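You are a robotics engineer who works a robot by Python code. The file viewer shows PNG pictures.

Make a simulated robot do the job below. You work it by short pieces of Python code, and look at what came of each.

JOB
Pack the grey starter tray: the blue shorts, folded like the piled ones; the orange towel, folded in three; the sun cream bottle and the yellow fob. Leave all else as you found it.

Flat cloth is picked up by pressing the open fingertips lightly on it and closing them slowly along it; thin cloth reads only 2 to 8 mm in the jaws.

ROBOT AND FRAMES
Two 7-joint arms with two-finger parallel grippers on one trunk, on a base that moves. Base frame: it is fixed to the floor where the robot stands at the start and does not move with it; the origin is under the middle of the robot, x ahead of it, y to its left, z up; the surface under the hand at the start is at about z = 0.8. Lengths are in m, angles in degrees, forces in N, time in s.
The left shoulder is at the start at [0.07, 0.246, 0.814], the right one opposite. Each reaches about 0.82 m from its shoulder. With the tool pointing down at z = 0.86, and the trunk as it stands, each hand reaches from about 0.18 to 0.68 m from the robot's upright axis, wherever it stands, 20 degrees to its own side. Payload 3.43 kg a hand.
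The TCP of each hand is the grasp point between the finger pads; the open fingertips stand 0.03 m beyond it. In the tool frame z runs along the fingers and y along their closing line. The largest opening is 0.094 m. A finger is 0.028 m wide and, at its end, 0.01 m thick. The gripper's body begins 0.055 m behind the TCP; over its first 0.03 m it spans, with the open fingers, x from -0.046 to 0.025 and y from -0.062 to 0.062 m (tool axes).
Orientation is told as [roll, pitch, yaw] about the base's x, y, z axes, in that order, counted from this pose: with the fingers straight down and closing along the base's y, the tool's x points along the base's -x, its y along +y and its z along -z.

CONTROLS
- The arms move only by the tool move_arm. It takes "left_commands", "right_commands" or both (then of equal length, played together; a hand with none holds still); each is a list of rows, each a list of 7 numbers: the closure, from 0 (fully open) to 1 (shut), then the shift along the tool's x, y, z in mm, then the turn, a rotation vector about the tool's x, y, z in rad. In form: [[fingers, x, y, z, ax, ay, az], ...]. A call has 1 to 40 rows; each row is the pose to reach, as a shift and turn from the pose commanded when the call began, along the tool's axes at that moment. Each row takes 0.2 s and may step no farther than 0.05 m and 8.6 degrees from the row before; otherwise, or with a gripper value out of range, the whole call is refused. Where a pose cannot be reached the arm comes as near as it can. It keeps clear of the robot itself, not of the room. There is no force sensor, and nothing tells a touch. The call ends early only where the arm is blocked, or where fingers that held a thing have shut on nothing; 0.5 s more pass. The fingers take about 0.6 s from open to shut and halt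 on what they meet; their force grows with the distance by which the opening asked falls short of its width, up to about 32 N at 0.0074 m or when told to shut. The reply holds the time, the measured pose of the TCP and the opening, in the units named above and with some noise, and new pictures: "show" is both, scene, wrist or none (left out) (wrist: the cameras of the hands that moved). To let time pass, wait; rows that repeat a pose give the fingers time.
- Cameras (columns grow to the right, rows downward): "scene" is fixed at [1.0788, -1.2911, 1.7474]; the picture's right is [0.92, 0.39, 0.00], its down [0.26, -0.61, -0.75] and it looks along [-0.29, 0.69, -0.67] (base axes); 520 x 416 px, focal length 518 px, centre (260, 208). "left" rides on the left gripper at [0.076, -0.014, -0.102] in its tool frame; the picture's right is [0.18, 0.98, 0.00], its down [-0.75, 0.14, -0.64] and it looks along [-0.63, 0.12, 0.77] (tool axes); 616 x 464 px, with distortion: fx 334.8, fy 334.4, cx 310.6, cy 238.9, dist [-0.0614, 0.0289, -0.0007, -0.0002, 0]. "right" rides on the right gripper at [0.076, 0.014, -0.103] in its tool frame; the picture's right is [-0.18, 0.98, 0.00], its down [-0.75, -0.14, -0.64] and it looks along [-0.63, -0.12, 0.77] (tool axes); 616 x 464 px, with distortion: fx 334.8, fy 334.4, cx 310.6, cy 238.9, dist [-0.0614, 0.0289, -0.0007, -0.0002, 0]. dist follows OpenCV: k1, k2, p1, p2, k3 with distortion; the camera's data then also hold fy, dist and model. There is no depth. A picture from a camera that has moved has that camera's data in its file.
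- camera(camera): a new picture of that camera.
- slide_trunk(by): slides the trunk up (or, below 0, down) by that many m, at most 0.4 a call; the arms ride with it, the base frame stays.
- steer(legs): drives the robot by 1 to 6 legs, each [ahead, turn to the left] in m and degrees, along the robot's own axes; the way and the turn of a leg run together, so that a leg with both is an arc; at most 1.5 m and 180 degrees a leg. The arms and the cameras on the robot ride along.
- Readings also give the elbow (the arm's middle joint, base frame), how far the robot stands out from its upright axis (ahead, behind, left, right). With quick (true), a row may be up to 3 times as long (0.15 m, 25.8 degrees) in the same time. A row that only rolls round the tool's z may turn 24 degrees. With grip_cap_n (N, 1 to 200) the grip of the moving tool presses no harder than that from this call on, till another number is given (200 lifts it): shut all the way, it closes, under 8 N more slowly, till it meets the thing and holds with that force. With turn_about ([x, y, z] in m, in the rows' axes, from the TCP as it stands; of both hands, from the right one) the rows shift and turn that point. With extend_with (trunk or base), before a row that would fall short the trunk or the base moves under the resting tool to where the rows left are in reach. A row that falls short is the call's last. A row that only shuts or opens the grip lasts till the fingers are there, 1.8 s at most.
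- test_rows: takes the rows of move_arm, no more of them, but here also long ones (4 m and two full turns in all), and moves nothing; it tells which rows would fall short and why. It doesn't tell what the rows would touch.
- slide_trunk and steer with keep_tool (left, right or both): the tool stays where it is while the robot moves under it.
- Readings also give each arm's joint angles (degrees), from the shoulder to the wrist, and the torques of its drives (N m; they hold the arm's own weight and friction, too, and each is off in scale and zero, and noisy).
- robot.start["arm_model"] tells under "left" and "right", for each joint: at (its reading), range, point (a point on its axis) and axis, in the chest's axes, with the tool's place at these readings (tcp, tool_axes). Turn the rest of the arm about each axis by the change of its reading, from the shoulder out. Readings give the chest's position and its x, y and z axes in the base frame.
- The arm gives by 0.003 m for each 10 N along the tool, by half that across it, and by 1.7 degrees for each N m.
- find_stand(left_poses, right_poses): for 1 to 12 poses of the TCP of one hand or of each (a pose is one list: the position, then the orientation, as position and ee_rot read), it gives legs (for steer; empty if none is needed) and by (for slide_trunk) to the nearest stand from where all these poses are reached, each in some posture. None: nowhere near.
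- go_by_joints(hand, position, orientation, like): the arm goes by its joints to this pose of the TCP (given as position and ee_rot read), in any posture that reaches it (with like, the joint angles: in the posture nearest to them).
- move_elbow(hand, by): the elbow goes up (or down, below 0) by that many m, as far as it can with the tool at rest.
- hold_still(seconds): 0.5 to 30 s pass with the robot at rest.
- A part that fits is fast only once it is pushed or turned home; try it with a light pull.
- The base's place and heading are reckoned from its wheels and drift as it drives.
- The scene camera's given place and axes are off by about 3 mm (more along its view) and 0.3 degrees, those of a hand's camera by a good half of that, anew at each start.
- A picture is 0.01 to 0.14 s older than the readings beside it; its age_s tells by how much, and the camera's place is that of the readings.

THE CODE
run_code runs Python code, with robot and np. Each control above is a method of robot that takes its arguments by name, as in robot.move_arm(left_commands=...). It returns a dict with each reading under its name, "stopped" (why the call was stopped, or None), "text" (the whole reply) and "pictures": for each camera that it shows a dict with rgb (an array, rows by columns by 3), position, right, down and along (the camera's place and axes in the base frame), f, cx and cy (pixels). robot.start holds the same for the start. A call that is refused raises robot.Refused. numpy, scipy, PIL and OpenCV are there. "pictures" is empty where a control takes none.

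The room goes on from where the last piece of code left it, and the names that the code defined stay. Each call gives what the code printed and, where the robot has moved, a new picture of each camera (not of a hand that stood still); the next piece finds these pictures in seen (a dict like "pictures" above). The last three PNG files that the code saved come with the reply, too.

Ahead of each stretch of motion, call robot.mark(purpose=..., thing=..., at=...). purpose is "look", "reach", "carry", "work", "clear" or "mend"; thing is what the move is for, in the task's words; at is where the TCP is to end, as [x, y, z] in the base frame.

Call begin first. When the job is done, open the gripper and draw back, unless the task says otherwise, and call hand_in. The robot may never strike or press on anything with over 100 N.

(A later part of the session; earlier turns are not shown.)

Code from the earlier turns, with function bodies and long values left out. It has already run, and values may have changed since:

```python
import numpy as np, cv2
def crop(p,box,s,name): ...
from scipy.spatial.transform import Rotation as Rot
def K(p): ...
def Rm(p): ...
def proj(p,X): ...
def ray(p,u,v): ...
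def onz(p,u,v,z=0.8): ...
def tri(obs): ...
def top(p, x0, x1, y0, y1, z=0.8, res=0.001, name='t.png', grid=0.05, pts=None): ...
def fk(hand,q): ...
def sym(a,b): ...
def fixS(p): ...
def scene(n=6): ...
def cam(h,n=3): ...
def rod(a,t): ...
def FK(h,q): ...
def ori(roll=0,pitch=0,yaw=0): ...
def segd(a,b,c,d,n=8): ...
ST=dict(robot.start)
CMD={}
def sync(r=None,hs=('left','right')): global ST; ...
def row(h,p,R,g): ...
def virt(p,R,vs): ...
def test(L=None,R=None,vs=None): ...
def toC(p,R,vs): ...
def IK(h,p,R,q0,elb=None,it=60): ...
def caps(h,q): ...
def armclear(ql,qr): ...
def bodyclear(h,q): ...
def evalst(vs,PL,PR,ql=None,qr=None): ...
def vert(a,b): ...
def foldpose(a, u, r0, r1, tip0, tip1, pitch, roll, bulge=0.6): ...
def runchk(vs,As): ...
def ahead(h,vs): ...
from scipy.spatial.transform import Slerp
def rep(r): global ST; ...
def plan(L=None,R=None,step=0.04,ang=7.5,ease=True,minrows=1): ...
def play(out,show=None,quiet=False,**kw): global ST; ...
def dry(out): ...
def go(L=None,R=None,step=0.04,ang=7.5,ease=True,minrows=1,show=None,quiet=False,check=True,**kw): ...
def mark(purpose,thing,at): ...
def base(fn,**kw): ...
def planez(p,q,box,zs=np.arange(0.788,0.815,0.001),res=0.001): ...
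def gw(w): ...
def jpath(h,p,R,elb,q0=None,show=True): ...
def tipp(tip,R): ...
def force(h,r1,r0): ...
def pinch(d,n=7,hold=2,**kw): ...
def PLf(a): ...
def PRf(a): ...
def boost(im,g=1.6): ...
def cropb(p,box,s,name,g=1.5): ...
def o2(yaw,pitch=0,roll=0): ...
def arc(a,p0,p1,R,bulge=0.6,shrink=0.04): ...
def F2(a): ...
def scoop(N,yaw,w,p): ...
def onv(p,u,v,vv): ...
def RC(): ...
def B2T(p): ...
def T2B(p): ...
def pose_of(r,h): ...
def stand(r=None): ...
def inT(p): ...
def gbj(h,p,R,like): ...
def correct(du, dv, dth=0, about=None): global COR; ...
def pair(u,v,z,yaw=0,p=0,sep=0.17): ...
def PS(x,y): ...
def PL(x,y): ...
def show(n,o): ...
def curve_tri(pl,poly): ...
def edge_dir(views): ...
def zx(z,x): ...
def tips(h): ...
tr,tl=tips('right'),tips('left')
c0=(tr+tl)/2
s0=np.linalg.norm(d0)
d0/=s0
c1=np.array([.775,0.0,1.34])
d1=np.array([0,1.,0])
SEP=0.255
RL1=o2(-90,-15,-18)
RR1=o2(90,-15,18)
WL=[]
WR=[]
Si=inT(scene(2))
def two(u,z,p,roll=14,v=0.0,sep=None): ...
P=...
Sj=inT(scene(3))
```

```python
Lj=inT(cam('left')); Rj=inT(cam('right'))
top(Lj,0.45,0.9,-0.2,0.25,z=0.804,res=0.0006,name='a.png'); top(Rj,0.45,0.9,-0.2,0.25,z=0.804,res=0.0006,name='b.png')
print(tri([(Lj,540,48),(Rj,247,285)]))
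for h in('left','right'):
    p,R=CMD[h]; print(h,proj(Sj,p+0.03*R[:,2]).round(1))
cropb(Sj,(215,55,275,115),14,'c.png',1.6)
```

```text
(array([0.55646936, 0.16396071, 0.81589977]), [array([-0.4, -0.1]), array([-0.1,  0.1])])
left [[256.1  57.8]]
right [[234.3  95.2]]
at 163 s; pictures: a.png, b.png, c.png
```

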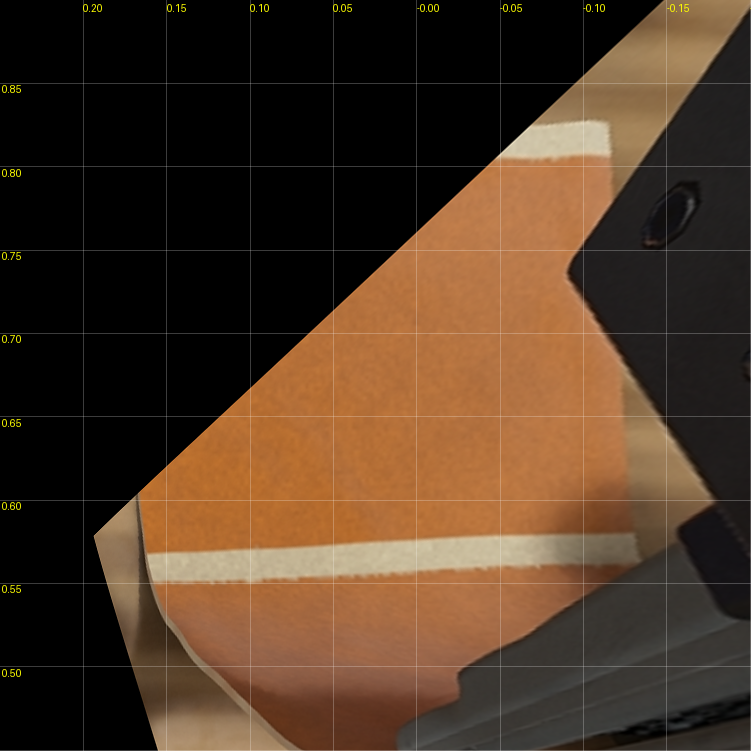

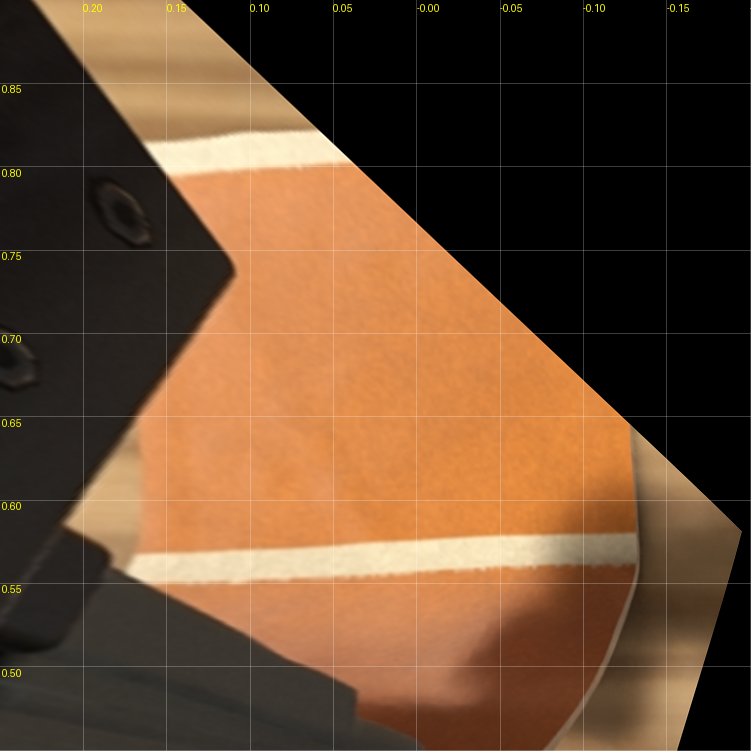

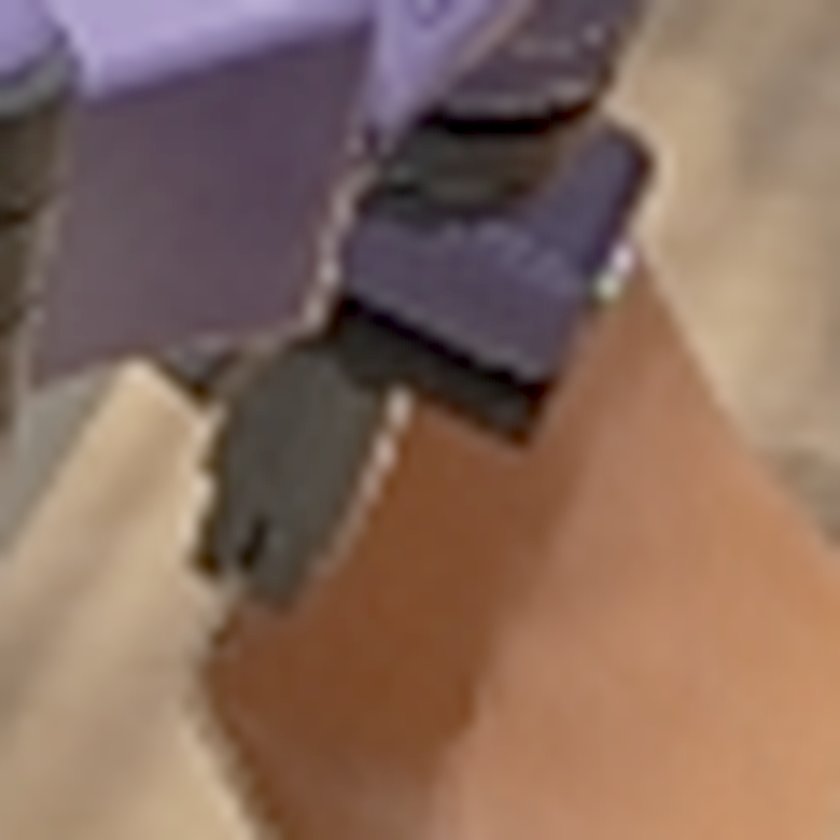

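```python
def two(u,z,p,roll=14,v=0.0,yaw=0,sep=None,g=None):
    sep=sep or SEP; Z=Rot.from_euler('z',yaw,degrees=True).as_matrix(); RL=Z@o2(-90,p,-roll); RR=Z@o2(90,p,roll); d=Z[:,1]*sep/2; c=np.array([u,v,z])
    e=() if g is None else (g,)
    return (tipp(c+d,RL),RL)+e,(tipp(c-d,RR),RR)+e
def go2(P,**kw): return go([a[0] for a in P],[a[1] for a in P],**kw)
P=[two(.485,.94,26,14,.004,1.5),two(.53,.917,32,13,.008,2.5),two(.572,.884,38,12,.012,3),two(.603,.848,43,11,.014,3),two(.617,.826,46,10,.015,3)]
mark('work','orange towel',P[-1][1][0])
r=go2(P,step=0.02,ang=5)
Sk=inT(scene(3)); cropb(Sk,(220,60,400,200),5,'a.png',1.2)
Lk=inT(cam('left')); Rk=inT(cam('right'))
top(Lk,0.42,0.8,-0.2,0.25,z=0.808,res=0.0006,name='b.png'); top(Rk,0.42,0.8,-0.2,0.25,z=0.808,res=0.0006,name='c.png')
```

```text
14 rows; every row is in reach ; arm clearance 0.186 at 13
t 166.3 stopped None stand [ 0.209 -0.083  3.35   1.249]
  left [0.6303 0.1488 0.8478] [-45.9  -7.1 -79.6] err [-1.   0.1  1.3] w 0.007 q [78.0, 27.0, 58.0, 60.0, -14.0, -107.0, -30.0] elb [0.51 0.3  1.18]
  right [ 0.6438 -0.1172  0.8472] [46.4 -6.9 86. ] err [-1.4 -0.8  0.7] w 0.0029 q [70.0, 12.0, 73.0, 51.0, -20.0, -111.0, -16.0] elb [ 0.56 -0.34  1.14]
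at 167 s; pictures: scene, right, left, a.png, b.png, c.png
```

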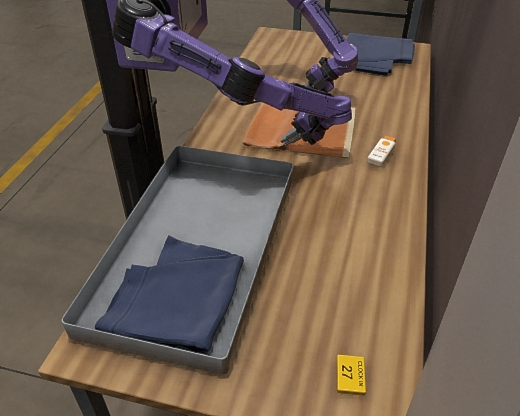

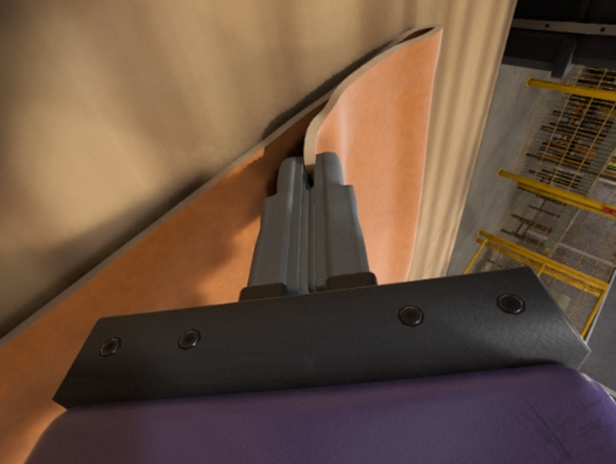

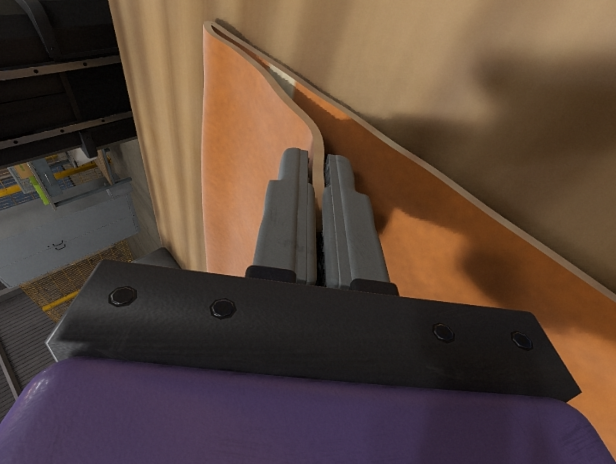

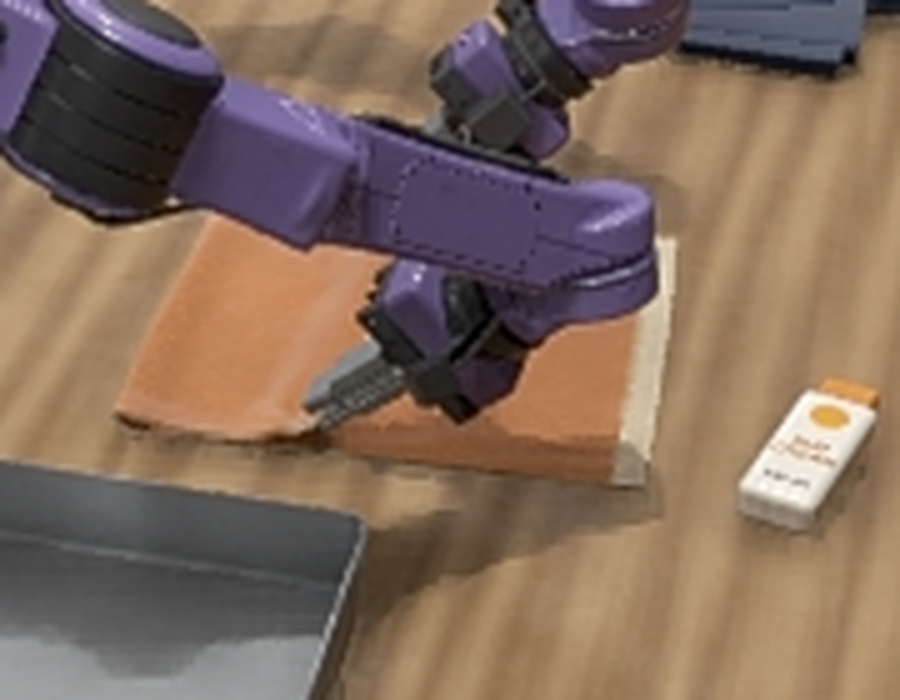

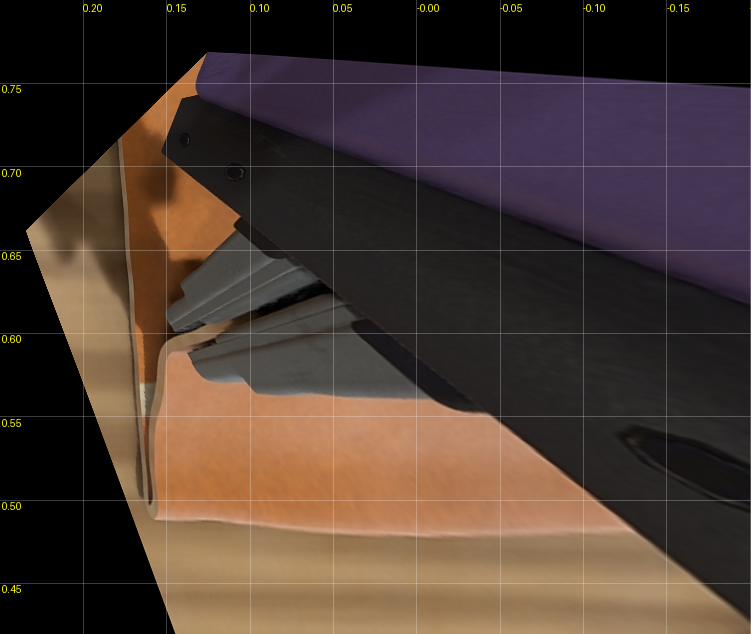

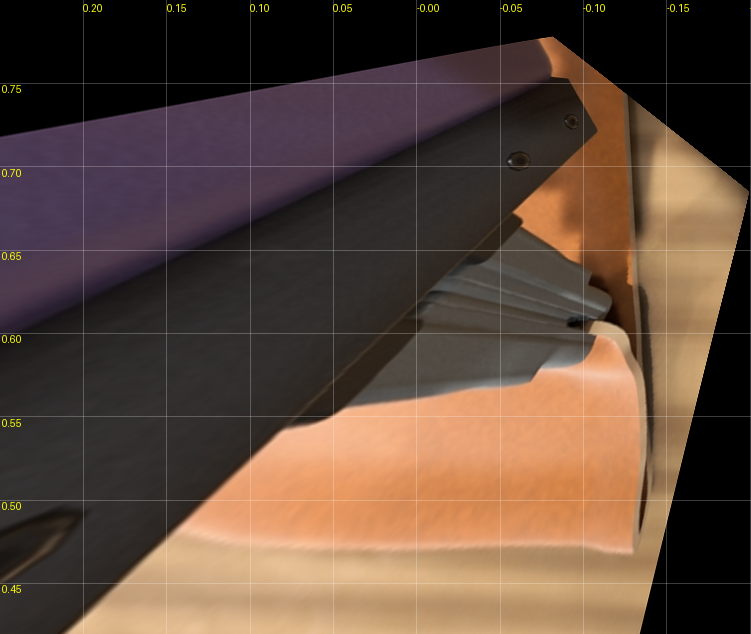

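```python
print(tri([(Sk,220+117/5-.5,60+413/5-.5),(Rk,441,28)]))
for z in(0.808,0.814,0.82): print(z,onz(Lk,205,22,z).round(3),onz(Rk,441,28,z).round(3),onz(Sk,220+117/5-.5,60+413/5-.5,z).round(3),onz(Sk,220+213/5-.5,60+215/5-.5,z).round(3))
```

```text
(array([ 0.49681111, -0.13889711,  0.82041353]), [array([-0. , -0.1]), array([-0.4, -0.3])])
0.808 [0.491 0.16  0.808] [ 0.47  -0.13   0.808] [ 0.492 -0.122  0.808] [0.491 0.131 0.808]
0.814 [0.501 0.164 0.814] [ 0.483 -0.134  0.814] [ 0.494 -0.13   0.814] [0.493 0.121 0.814]
0.82 [0.511 0.169 0.82 ] [ 0.495 -0.138  0.82 ] [ 0.497 -0.139  0.82 ] [0.496 0.111 0.82 ]
at 167 s; pictures: none, as the robot has not moved
```

```python
(pl,Rl),(pr,Rr_)=CMD['left'],CMD['right']
r=go([(pl+[-0.017,0.001,0.003],Rl)],[(pr+[0.002,0,0],Rr_)],step=0.008,quiet=True)
(pl,Rl),(pr,Rr_)=CMD['left'],CMD['right']
mark('clear','orange towel',[.76,-.09,.92])
E=two(.765,.90,10,0,.031,3.3,sep=.235,g=gw(.06))
r=go([(pl+[0.003,0.002,0.003],Rl,gw(.028)),(pl+[0.052,0.012,0.028],Rl,gw(.032)),E[0]],[(pr+[0.003,-0.002,0.004],Rr_,gw(.026)),(pr+[0.052,-0.012,0.03],Rr_,gw(.032)),E[1]],step=0.025)
Sk=inT(scene(3)); cropb(Sk,(220,60,400,200),5,'a.png',1.2)
Lk=inT(cam('left')); Rk=inT(cam('right'))
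top(Lk,0.42,0.88,-0.2,0.25,z=0.808,res=0.0006,name='b.png'); top(Rk,0.42,0.88,-0.2,0.25,z=0.808,res=0.0006,name='c.png')
```

```text
4 rows; every row is in reach ; arm clearance 0.187 at 0
10 rows; every row is in reach ; arm clearance 0.135 at 9
t 170.8 stopped None stand [ 0.209 -0.083  3.35   1.249]
  left [0.763 0.148 0.931] [ -9.9  -0.1 -86.8] err [-0.4 -0.6  1.5] w 0.061 q [94.0, 27.0, 58.0, 68.0, -43.0, -86.0, -31.0] elb [0.52 0.29 1.25]
  right [ 0.7761 -0.087   0.9304] [10.1  0.3 93.4] err [-0.9 -1.   0.9] w 0.061 q [86.0, 6.0, 69.0, 52.0, -44.0, -94.0, -18.0] elb [ 0.58 -0.3   1.22]
at 171 s; pictures: scene, right, left, a.png, b.png, c.png
```

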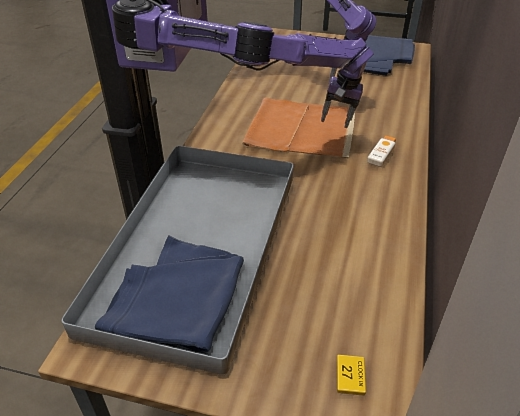

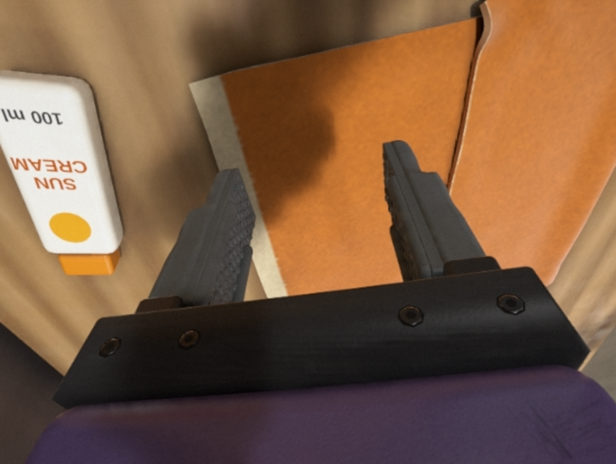

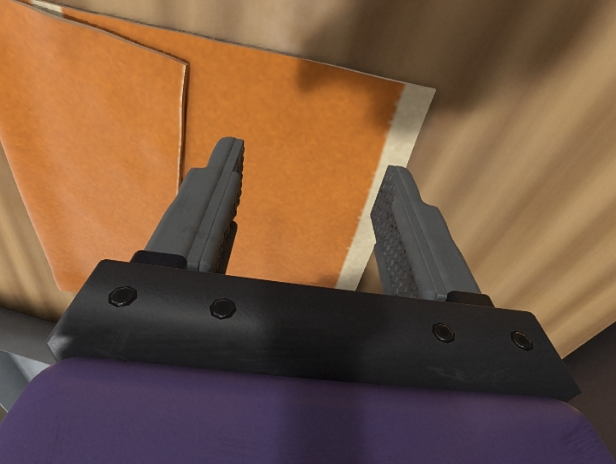

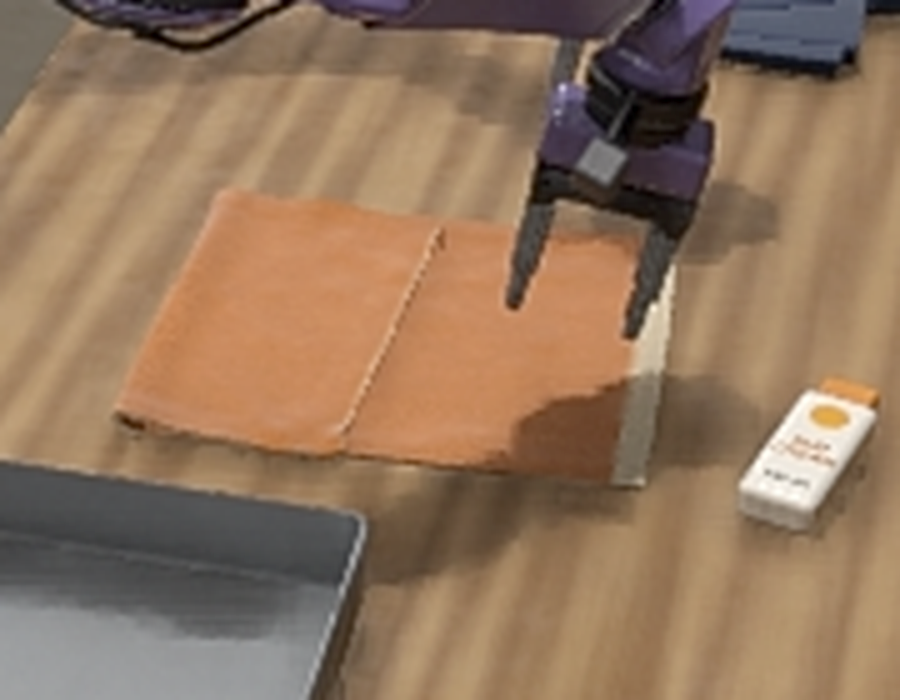

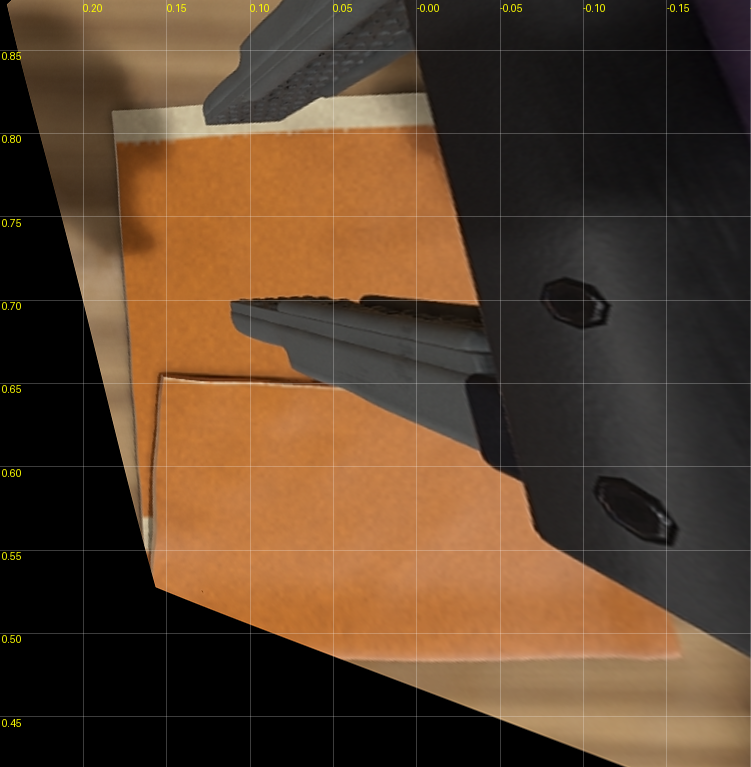

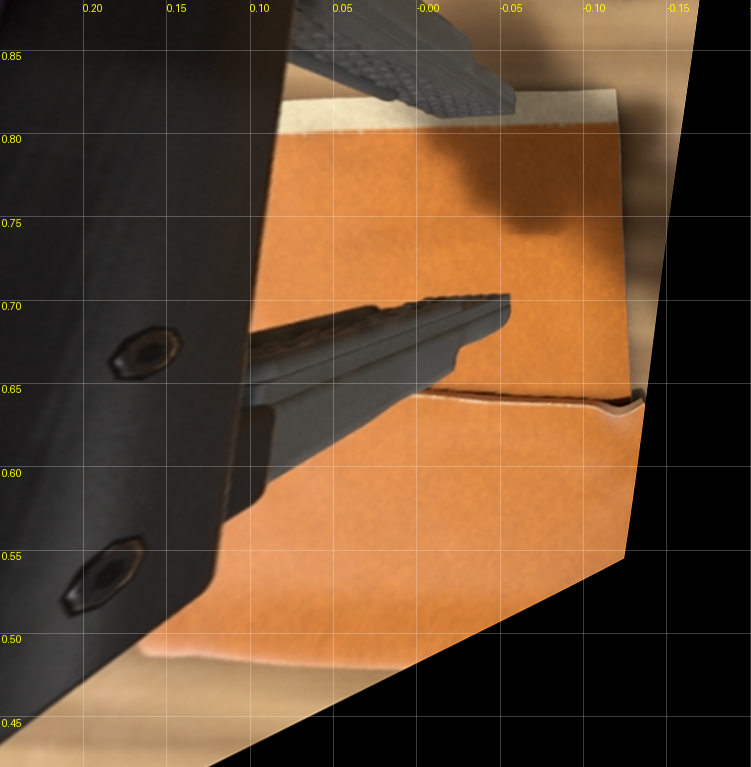

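```python
YW=2.5
def sc2(h,N,w,p,wmin=0.008):
    Z=Rot.from_euler('z',YW,degrees=True).as_matrix(); R=Z@o2(-90 if h=='left' else 90,p); t=np.radians(p)
    return (tipp(np.array(N)+max(w,wmin)/2*Z@np.array([np.cos(t),0,-np.sin(t)]),R),R,gw(w))
NL=np.array([.779,.149,.8035]); NR=np.array([.790,-.089,.8035])
def F3(h,a):
    N=NL if h=='left' else NR; end=[.535,.132,.835] if h=='left' else [.532,-.106,.835]
    R=Rot.from_euler('z',np.interp(a,[0,180],[YW,0]),degrees=True).as_matrix()@o2(-90 if h=='left' else 90,np.interp(a,[0,90,180],[8,-5,-42]))
    return arc(a,N+[.006,0,0],end,R,bulge=0.7)
As=[15,40,65,90,115,140,162,180]
print(test([sc2('left',NL,.055,4)]+[F3('left',a) for a in As],[sc2('right',NR,.055,4)]+[F3('right',a) for a in As])['text'])
mark('reach','orange towel',sc2('right',NR,.055,4)[0])
rprev=ST
r=go([sc2('left',NL+[0,0,.03],.055,4),sc2('left',NL,.055,4)],[sc2('right',NR+[0,0,.03],.055,4),sc2('right',NR,.055,4)],step=0.022)
```

```text
right hand would fall short: row 1 (row 1: the arm is stretched; short by 0.011 m and 1.0 degrees; another posture of the arm reaches the last pose; with extend_with the robot looks for a place from which the rows are in reach)
7 rows; right hand would fall short: row 6, 7 (row 6: the arm is stretched; short by 0.005 m and 0.0 degrees; the last pose is in reach with the trunk moved by -0.05 m; with extend_with the robot looks for a place from which the rows are in reach) ; arm clearance 0.136 at 0
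Traceback (most recent call last):
  File "code64", line 15, in <module>
    r=go([sc2('left',NL+[0,0,.03],.055,4),sc2('left',NL,.055,4)],[sc2('right',NR+[0,0,.03],.055,4),sc2('right',NR,.055,4)],step=0.022)
  File "code11", line 55, in go
    if check and not dry(o): raise RuntimeError('not in reach')
                             ^^^^^^^^^^^^^^^^^^^^^^^^^^^^^^^^^^
RuntimeError: not in reach
at 171 s; pictures: scene
```

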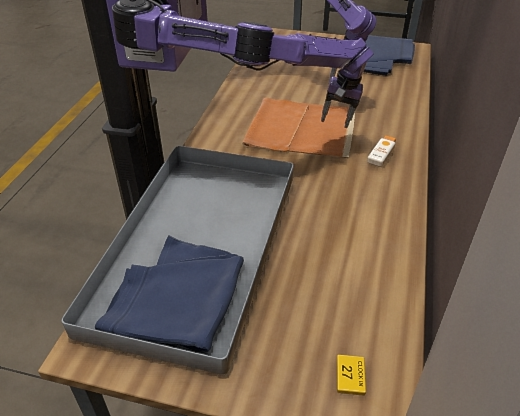

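```python
def sc2(h,N,w,p,wmin=0.008,roll=0):
    Z=Rot.from_euler('z',YW,degrees=True).as_matrix(); R=Z@o2(-90 if h=='left' else 90,p,roll); t=np.radians(p)
    return (tipp(np.array(N)+[0,0,.012*abs(np.sin(np.radians(roll)))]+max(w,wmin)/2*Z@np.array([np.cos(t),0,-np.sin(t)]),R),R,gw(w))
NR=np.array([.790,-.090,.8025]); NL=np.array([.779,.149,.803])
r=go([sc2('left',NL+[0,0,.03],.055,3),sc2('left',NL,.055,3)],[sc2('right',NR+[0,0,.03],.055,2,roll=11),sc2('right',NR,.055,2,roll=11)],step=0.022)
```

```text
7 rows; every row is in reach ; arm clearance 0.138 at 0
t 172.7 stopped None stand [ 0.209 -0.083  3.35   1.249]
  left [0.8072 0.1502 0.8333] [ -3.1   0.  -87.6] err [-0.8 -0.1  1.8] w 0.055 q [79.0, 15.0, 60.0, 43.0, -50.0, -74.0, -45.0] elb [0.54 0.24 1.18]
  right [ 0.8169 -0.095   0.8346] [  2.1 -11.   92.4] err [-1.8 -0.5  1.3] w 0.0549 q [74.0, 3.0, 70.0, 35.0, -51.0, -72.0, -41.0] elb [ 0.56 -0.29  1.16]
at 173 s; pictures: scene, right, left
```

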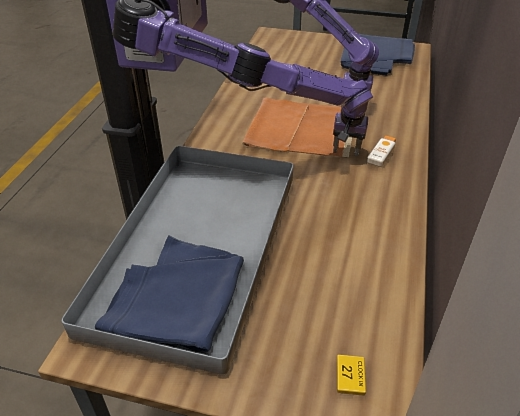

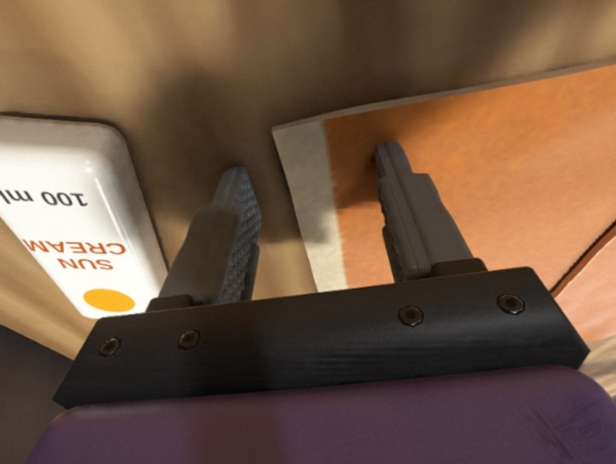

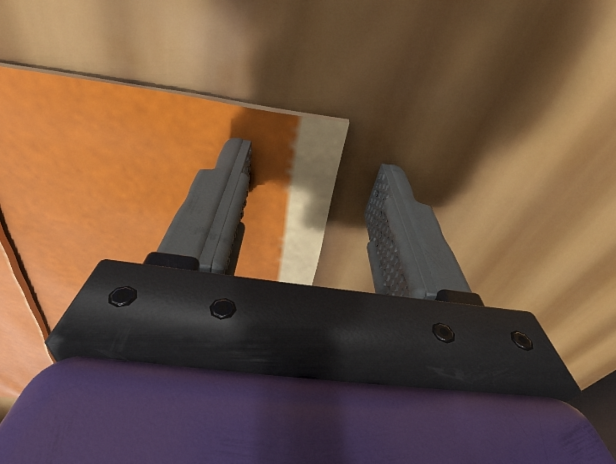

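```python
ws=[.05,.042,.034,.026,.018,.009,0,0]; ps=[3,4,5,6,7,8,8,8]
oo={'left':[sc2('left',NL+[.0003*i,0,-.001],w,p) for i,(w,p) in enumerate(zip(ws,ps))],'right':[sc2('right',NR+[.0003*i,0,-.0012],w,p-1.5,roll=11) for i,(w,p) in enumerate(zip(ws,ps))]}
if dry(oo): r=play(oo)
```

```text
8 rows; every row is in reach ; arm clearance 0.156 at 6
t 179.5 stopped None stand [ 0.209 -0.083  3.35   1.25 ]
  left [0.7887 0.1495 0.833 ] [ -8.   -0.1 -87.7] err [-0.5  0.1  1.8] w 0.0069 q [79.0, 16.0, 60.0, 44.0, -46.0, -79.0, -44.0] elb [0.53 0.24 1.18]
  right [ 0.7984 -0.0963  0.8342] [  6.8 -11.   91.5] err [-1.2 -0.9  1.8] w 0.0085 q [73.0, 4.0, 74.0, 37.0, -51.0, -77.0, -38.0] elb [ 0.56 -0.3   1.16]
at 180 s; pictures: scene, right, left
```

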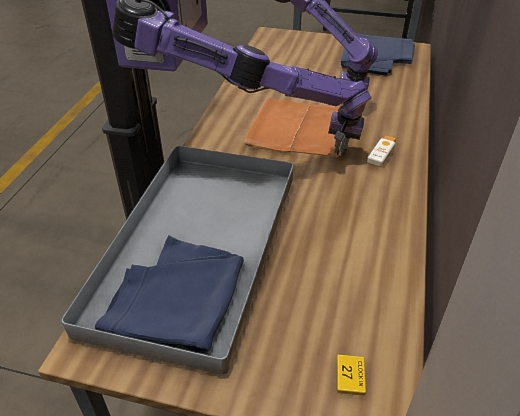

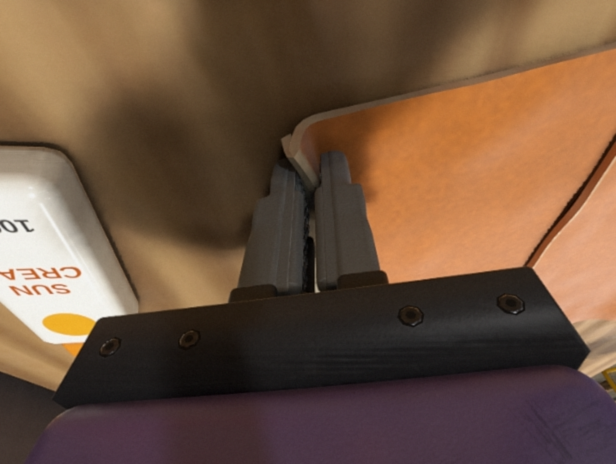

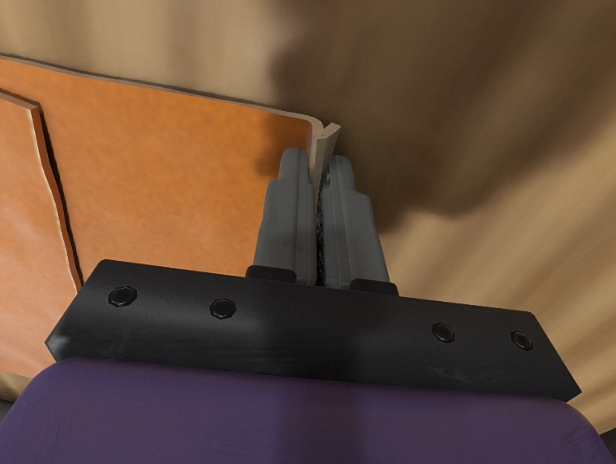

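```python
tl,tr=tips('left'),tips('right')
def F3(h,a):
    N=tl if h=='left' else tr; end=[.531,tl[1]-.014,.832] if h=='left' else [.536,tr[1]-.014,.832]
    R=Rot.from_euler('z',np.interp(a,[0,180],[YW,1.5]),degrees=True).as_matrix()@o2(-90 if h=='left' else 90,np.interp(a,[0,90,180],[7,-8,-42]),0 if h=='left' else np.interp(a,[0,120],[11,4]))
    return arc(a,N+[0,0,.002],end,R,bulge=0.7,shrink=0.06)
As=[15,40,65,90,115,140,162,180]
mark('work','orange towel',F3('right',180)[0])
r=go([F3('left',a) for a in As],[F3('right',a) for a in As],step=0.022,ang=5)
Sk=inT(scene(3)); cropb(Sk,(200,60,380,200),5,'a.png',1.2)
Lk=inT(cam('left')); Rk=inT(cam('right'))
top(Lk,0.42,0.8,-0.2,0.25,z=0.815,res=0.0006,name='b.png'); top(Rk,0.42,0.8,-0.2,0.25,z=0.815,res=0.0006,name='c.png')
```

```text
20 rows; every row is in reach ; arm clearance 0.144 at 16
t 184.1 stopped None stand [ 0.209 -0.083  3.35   1.248]
  left [0.5103 0.1347 0.8549] [ 41.8  -0.1 -88.4] err [-0.6  0.1  0.6] w 0.0043 q [80.0, 52.0, 34.0, 138.0, -163.0, -90.0, 58.0] elb [0.43 0.4  1.19]
  right [ 0.5144 -0.1076  0.8552] [-41.8  -2.9  94.6] err [-1.6 -1.2  1. ] w 0.0043 q [85.0, 6.0, 40.0, 127.0, -127.0, -105.0, 89.0] elb [ 0.58 -0.32  1.2 ]
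at 184 s; pictures: scene, right, left, a.png, b.png, c.png
```

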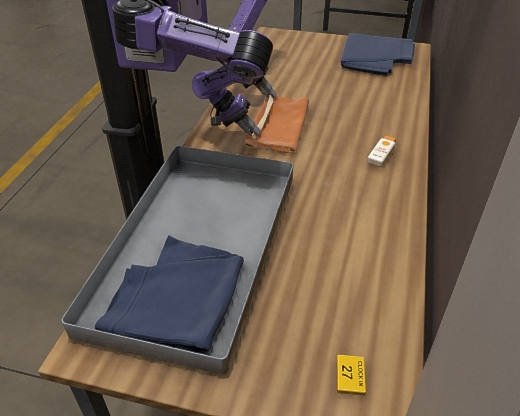

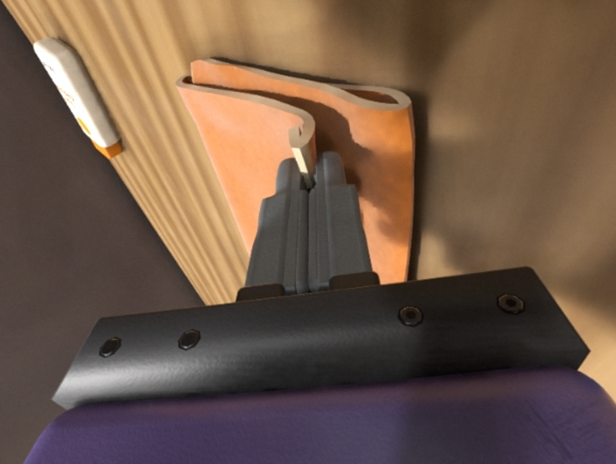

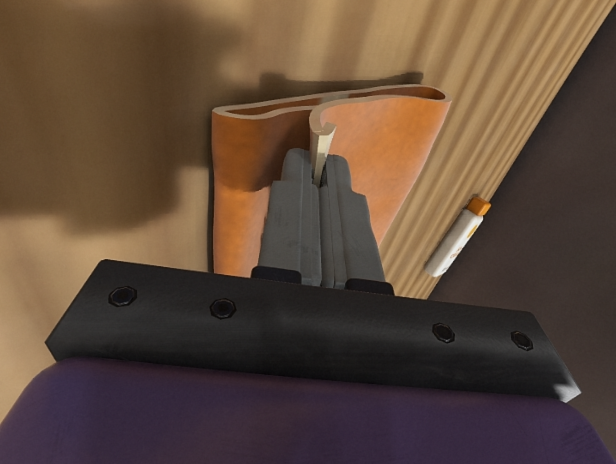

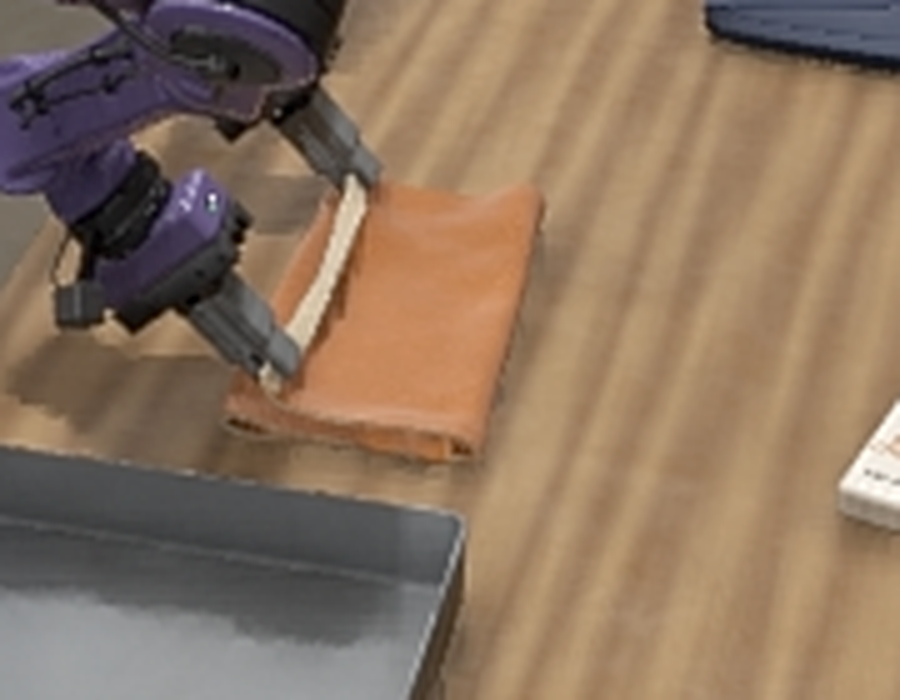

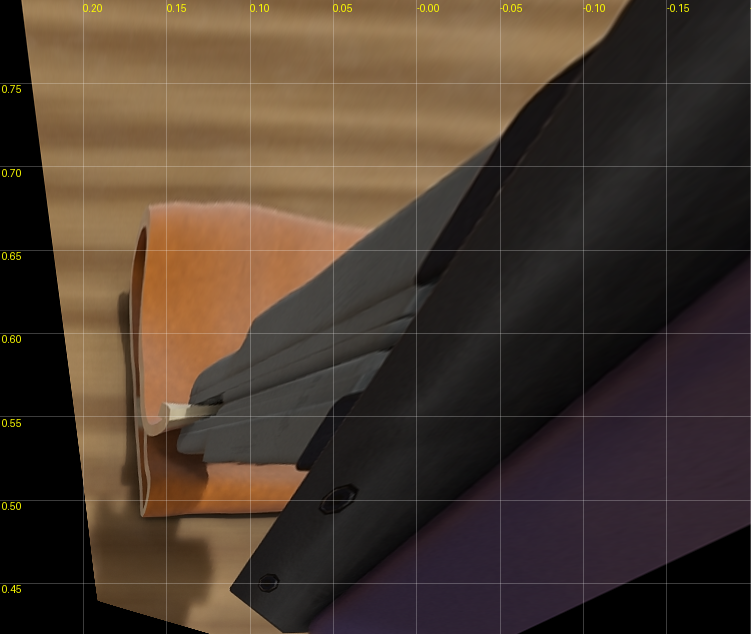

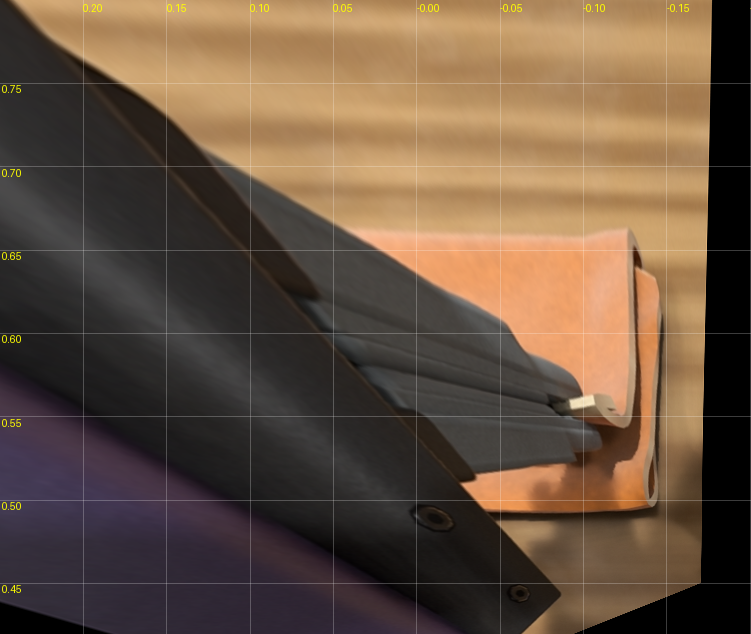

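```python
tl,tr=tips('left'),tips('right')
def rel(h,t,d,p,g):
    R=Rot.from_euler('z',1.5,degrees=True).as_matrix()@o2(-90 if h=='left' else 90,p); return (tipp(t+d,R),R,gw(g))
WL=[rel('left',tl,[-.003,0,.003],-40,.026),rel('left',tl,[-.03,0,.016],-27,.034),rel('left',tl,[-.03,-.01,.065],-12,.07)]
WR=[rel('right',tr,[-.003,0,.003],-40,.026),rel('right',tr,[-.03,0,.016],-27,.034),rel('right',tr,[-.035,.012,.065],-12,.07)]
mark('clear','orange towel',WR[-1][0])
r=go(WL,WR,step=0.02,ang=6)
Sk=inT(scene(3)); cropb(Sk,(200,60,380,200),5,'a.png',1.2)
Lk=inT(cam('left')); Rk=inT(cam('right'))
top(Lk,0.42,0.75,-0.2,0.25,z=0.813,res=0.0006,name='b.png'); top(Rk,0.42,0.75,-0.2,0.25,z=0.813,res=0.0006,name='c.png')
```

```text
8 rows; left hand would fall short: row 5, 6, 7, 8 (row 5: joint 4 at its end (1 is at the shoulder); short by 0.012 m and 5.0 degrees; the last pose is in reach with the trunk moved by -0.3 m; with extend_with the robot looks for a place from which the rows are in reach) ; arm clearance 0.112 at 7
Traceback (most recent call last):
  File "code68", line 8, in <module>
    r=go(WL,WR,step=0.02,ang=6)
  File "code11", line 55, in go
    if check and not dry(o): raise RuntimeError('not in reach')
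                             ^^^^^^^^^^^^^^^^^^^^^^^^^^^^^^^^^^
RuntimeError: not in reach
at 184 s; pictures: scene
```

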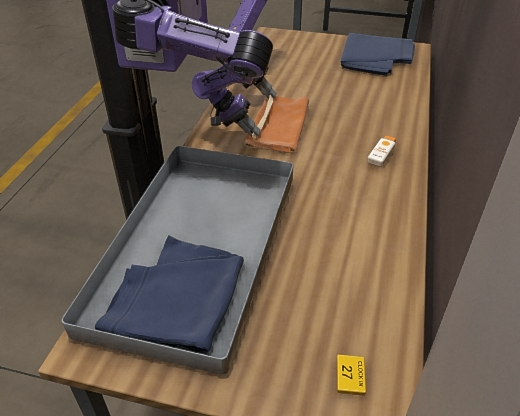

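```python
WL=[rel('left',tl,[-.003,0,.002],-37,.026),rel('left',tl,[-.026,0,.012],-17,.03),rel('left',tl,[-.026,-.012,.05],-3,.07)]
WR=[rel('right',tr,[-.003,0,.002],-37,.026),rel('right',tr,[-.026,0,.012],-17,.03),rel('right',tr,[-.03,.014,.05],-3,.07)]
r=go(WL,WR,step=0.02,ang=6.5)
Sk=inT(scene(3)); cropb(Sk,(200,60,380,200),5,'a.png',1.2)
Lk=inT(cam('left')); Rk=inT(cam('right'))
top(Lk,0.42,0.75,-0.2,0.25,z=0.813,res=0.0006,name='b.png'); top(Rk,0.42,0.75,-0.2,0.25,z=0.813,res=0.0006,name='c.png')
```

```text
8 rows; every row is in reach ; arm clearance 0.113 at 7
t 186.3 stopped None stand [ 0.209 -0.083  3.35   1.248]
  left [0.5027 0.1235 0.9132] [  3.1  -0.2 -88.5] err [-0.7  0.4  1.2] w 0.0706 q [110.0, 51.0, 38.0, 139.0, -96.0, -67.0, 17.0] elb [0.44 0.39 1.29]
  right [ 0.5028 -0.0917  0.9134] [-2.9  0.  91.7] err [-1.6 -1.8  1.4] w 0.0704 q [96.0, 20.0, 59.0, 126.0, -86.0, -76.0, 42.0] elb [ 0.57 -0.38  1.26]
at 186 s; pictures: scene, right, left, a.png, b.png, c.png
```

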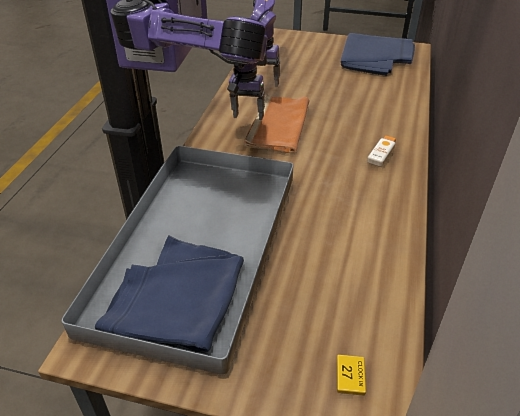

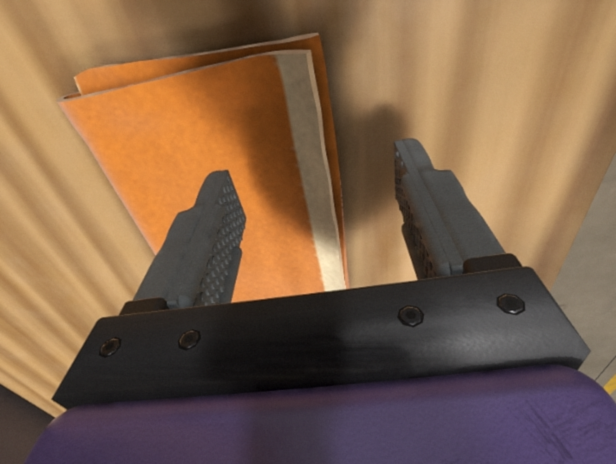

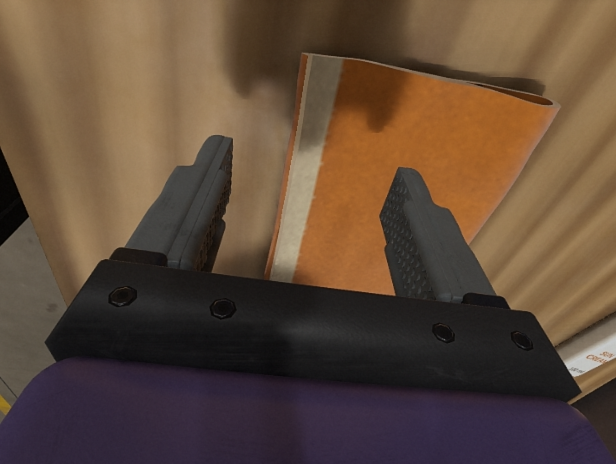

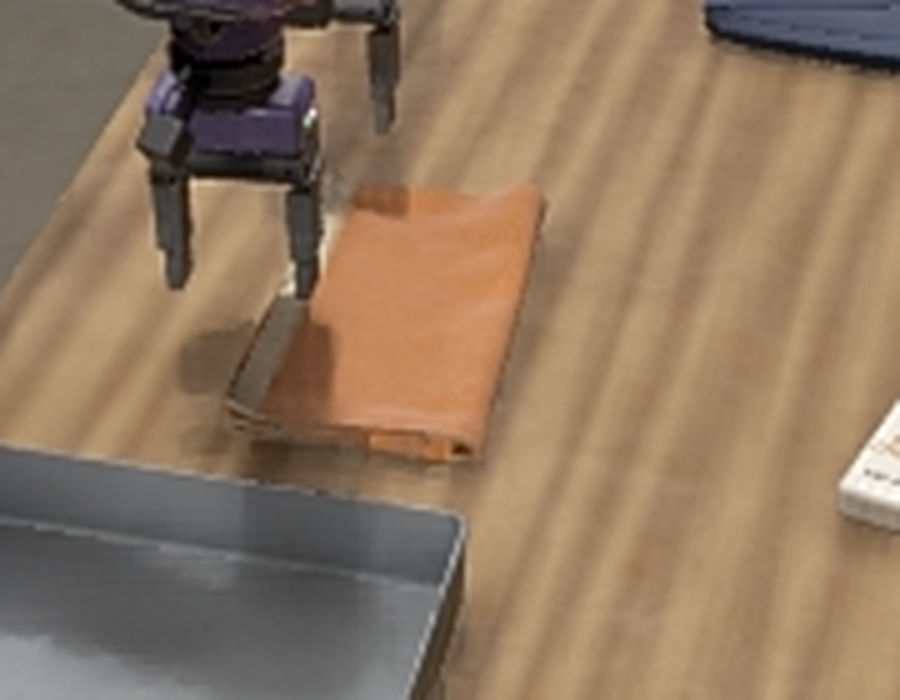

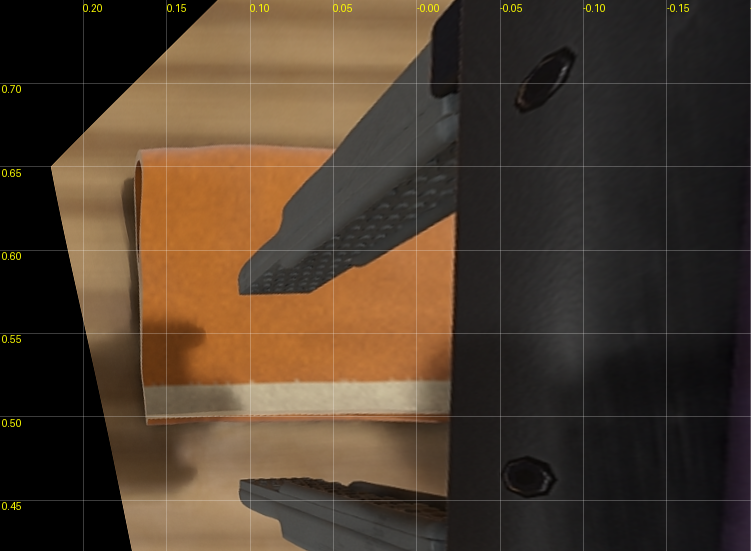

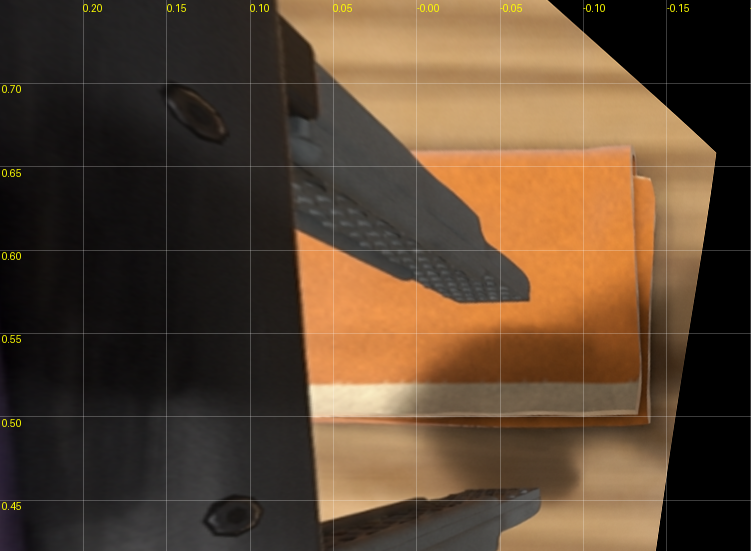

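```python
def sc3(h,N,w,p,wmin=0.014):
    R=o2(-90 if h=='left' else 90,p); t=np.radians(p)
    return (tipp(np.array(N)-max(w,wmin)/2*np.array([np.cos(t),0,-np.sin(t)]),R),R,gw(w))
NL=np.array([.546,.1125,.8095]); NR=np.array([.546,-.0875,.8095])
mark('reach','orange towel',sc3('right',NR,.072,-7)[0])
r=go([sc3('left',NL+[0,0,.03],.072,-7),sc3('left',NL,.072,-7)],[sc3('right',NR+[0,0,.03],.072,-7),sc3('right',NR,.072,-7)],step=0.018)
ws=[.064,.055,.046,.037,.028,.018,.008,0,0]; ps=[-7.5,-8.5,-10,-11.5,-13,-14,-14,-14,-14]
oo={h:[sc3(h,N+[-.0004*i,0,0],w,p) for i,(w,p) in enumerate(zip(ws,ps))] for h,N in(('left',NL),('right',NR))}
e=[pose_of(ST,h)[0][2]-CMD[h][0][2] for h in('left','right')]
if max(e)<0.006 and dry(oo): r=play(oo)
cropb(cam('left'),(100,0,520,300),2.5,'a.png',1.2); cropb(cam('right'),(100,0,520,300),2.5,'b.png',1.2)
```

```text
6 rows; every row is in reach ; arm clearance 0.1 at 5
t 187.8 stopped None stand [ 0.209 -0.083  3.35   1.25 ]
  left [0.506  0.1127 0.8363] [  7.1   0.  -89.9] err [-0.6  0.2  1.4] w 0.0704 q [94.0, 43.0, 38.0, 130.0, -116.0, -62.0, 26.0] elb [0.47 0.37 1.24]
  right [ 0.5053 -0.0893  0.8365] [-7.1  0.  90.1] err [-1.4 -1.8  1.6] w 0.0706 q [86.0, 14.0, 52.0, 118.0, -102.0, -73.0, 49.0] elb [ 0.58 -0.35  1.21]
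9 rows; every row is in reach ; arm clearance 0.1 at 0
t 190.5 stopped None stand [ 0.209 -0.083  3.35   1.25 ]
  left [0.5274 0.1123 0.8385] [ 14.   -0.2 -89.9] err [-1.4 -0.2  1.6] w 0.0147 q [93.0, 44.0, 39.0, 129.0, -124.0, -64.0, 31.0] elb [0.47 0.37 1.24]
  right [ 0.5268 -0.0883  0.8403] [-14.2  -0.3  90.2] err [-1.9 -0.8  3.4] w 0.0087 q [86.0, 14.0, 52.0, 118.0, -107.0, -76.0, 54.0] elb [ 0.58 -0.35  1.21]
at 191 s; pictures: scene, right, left, a.png, b.png
```

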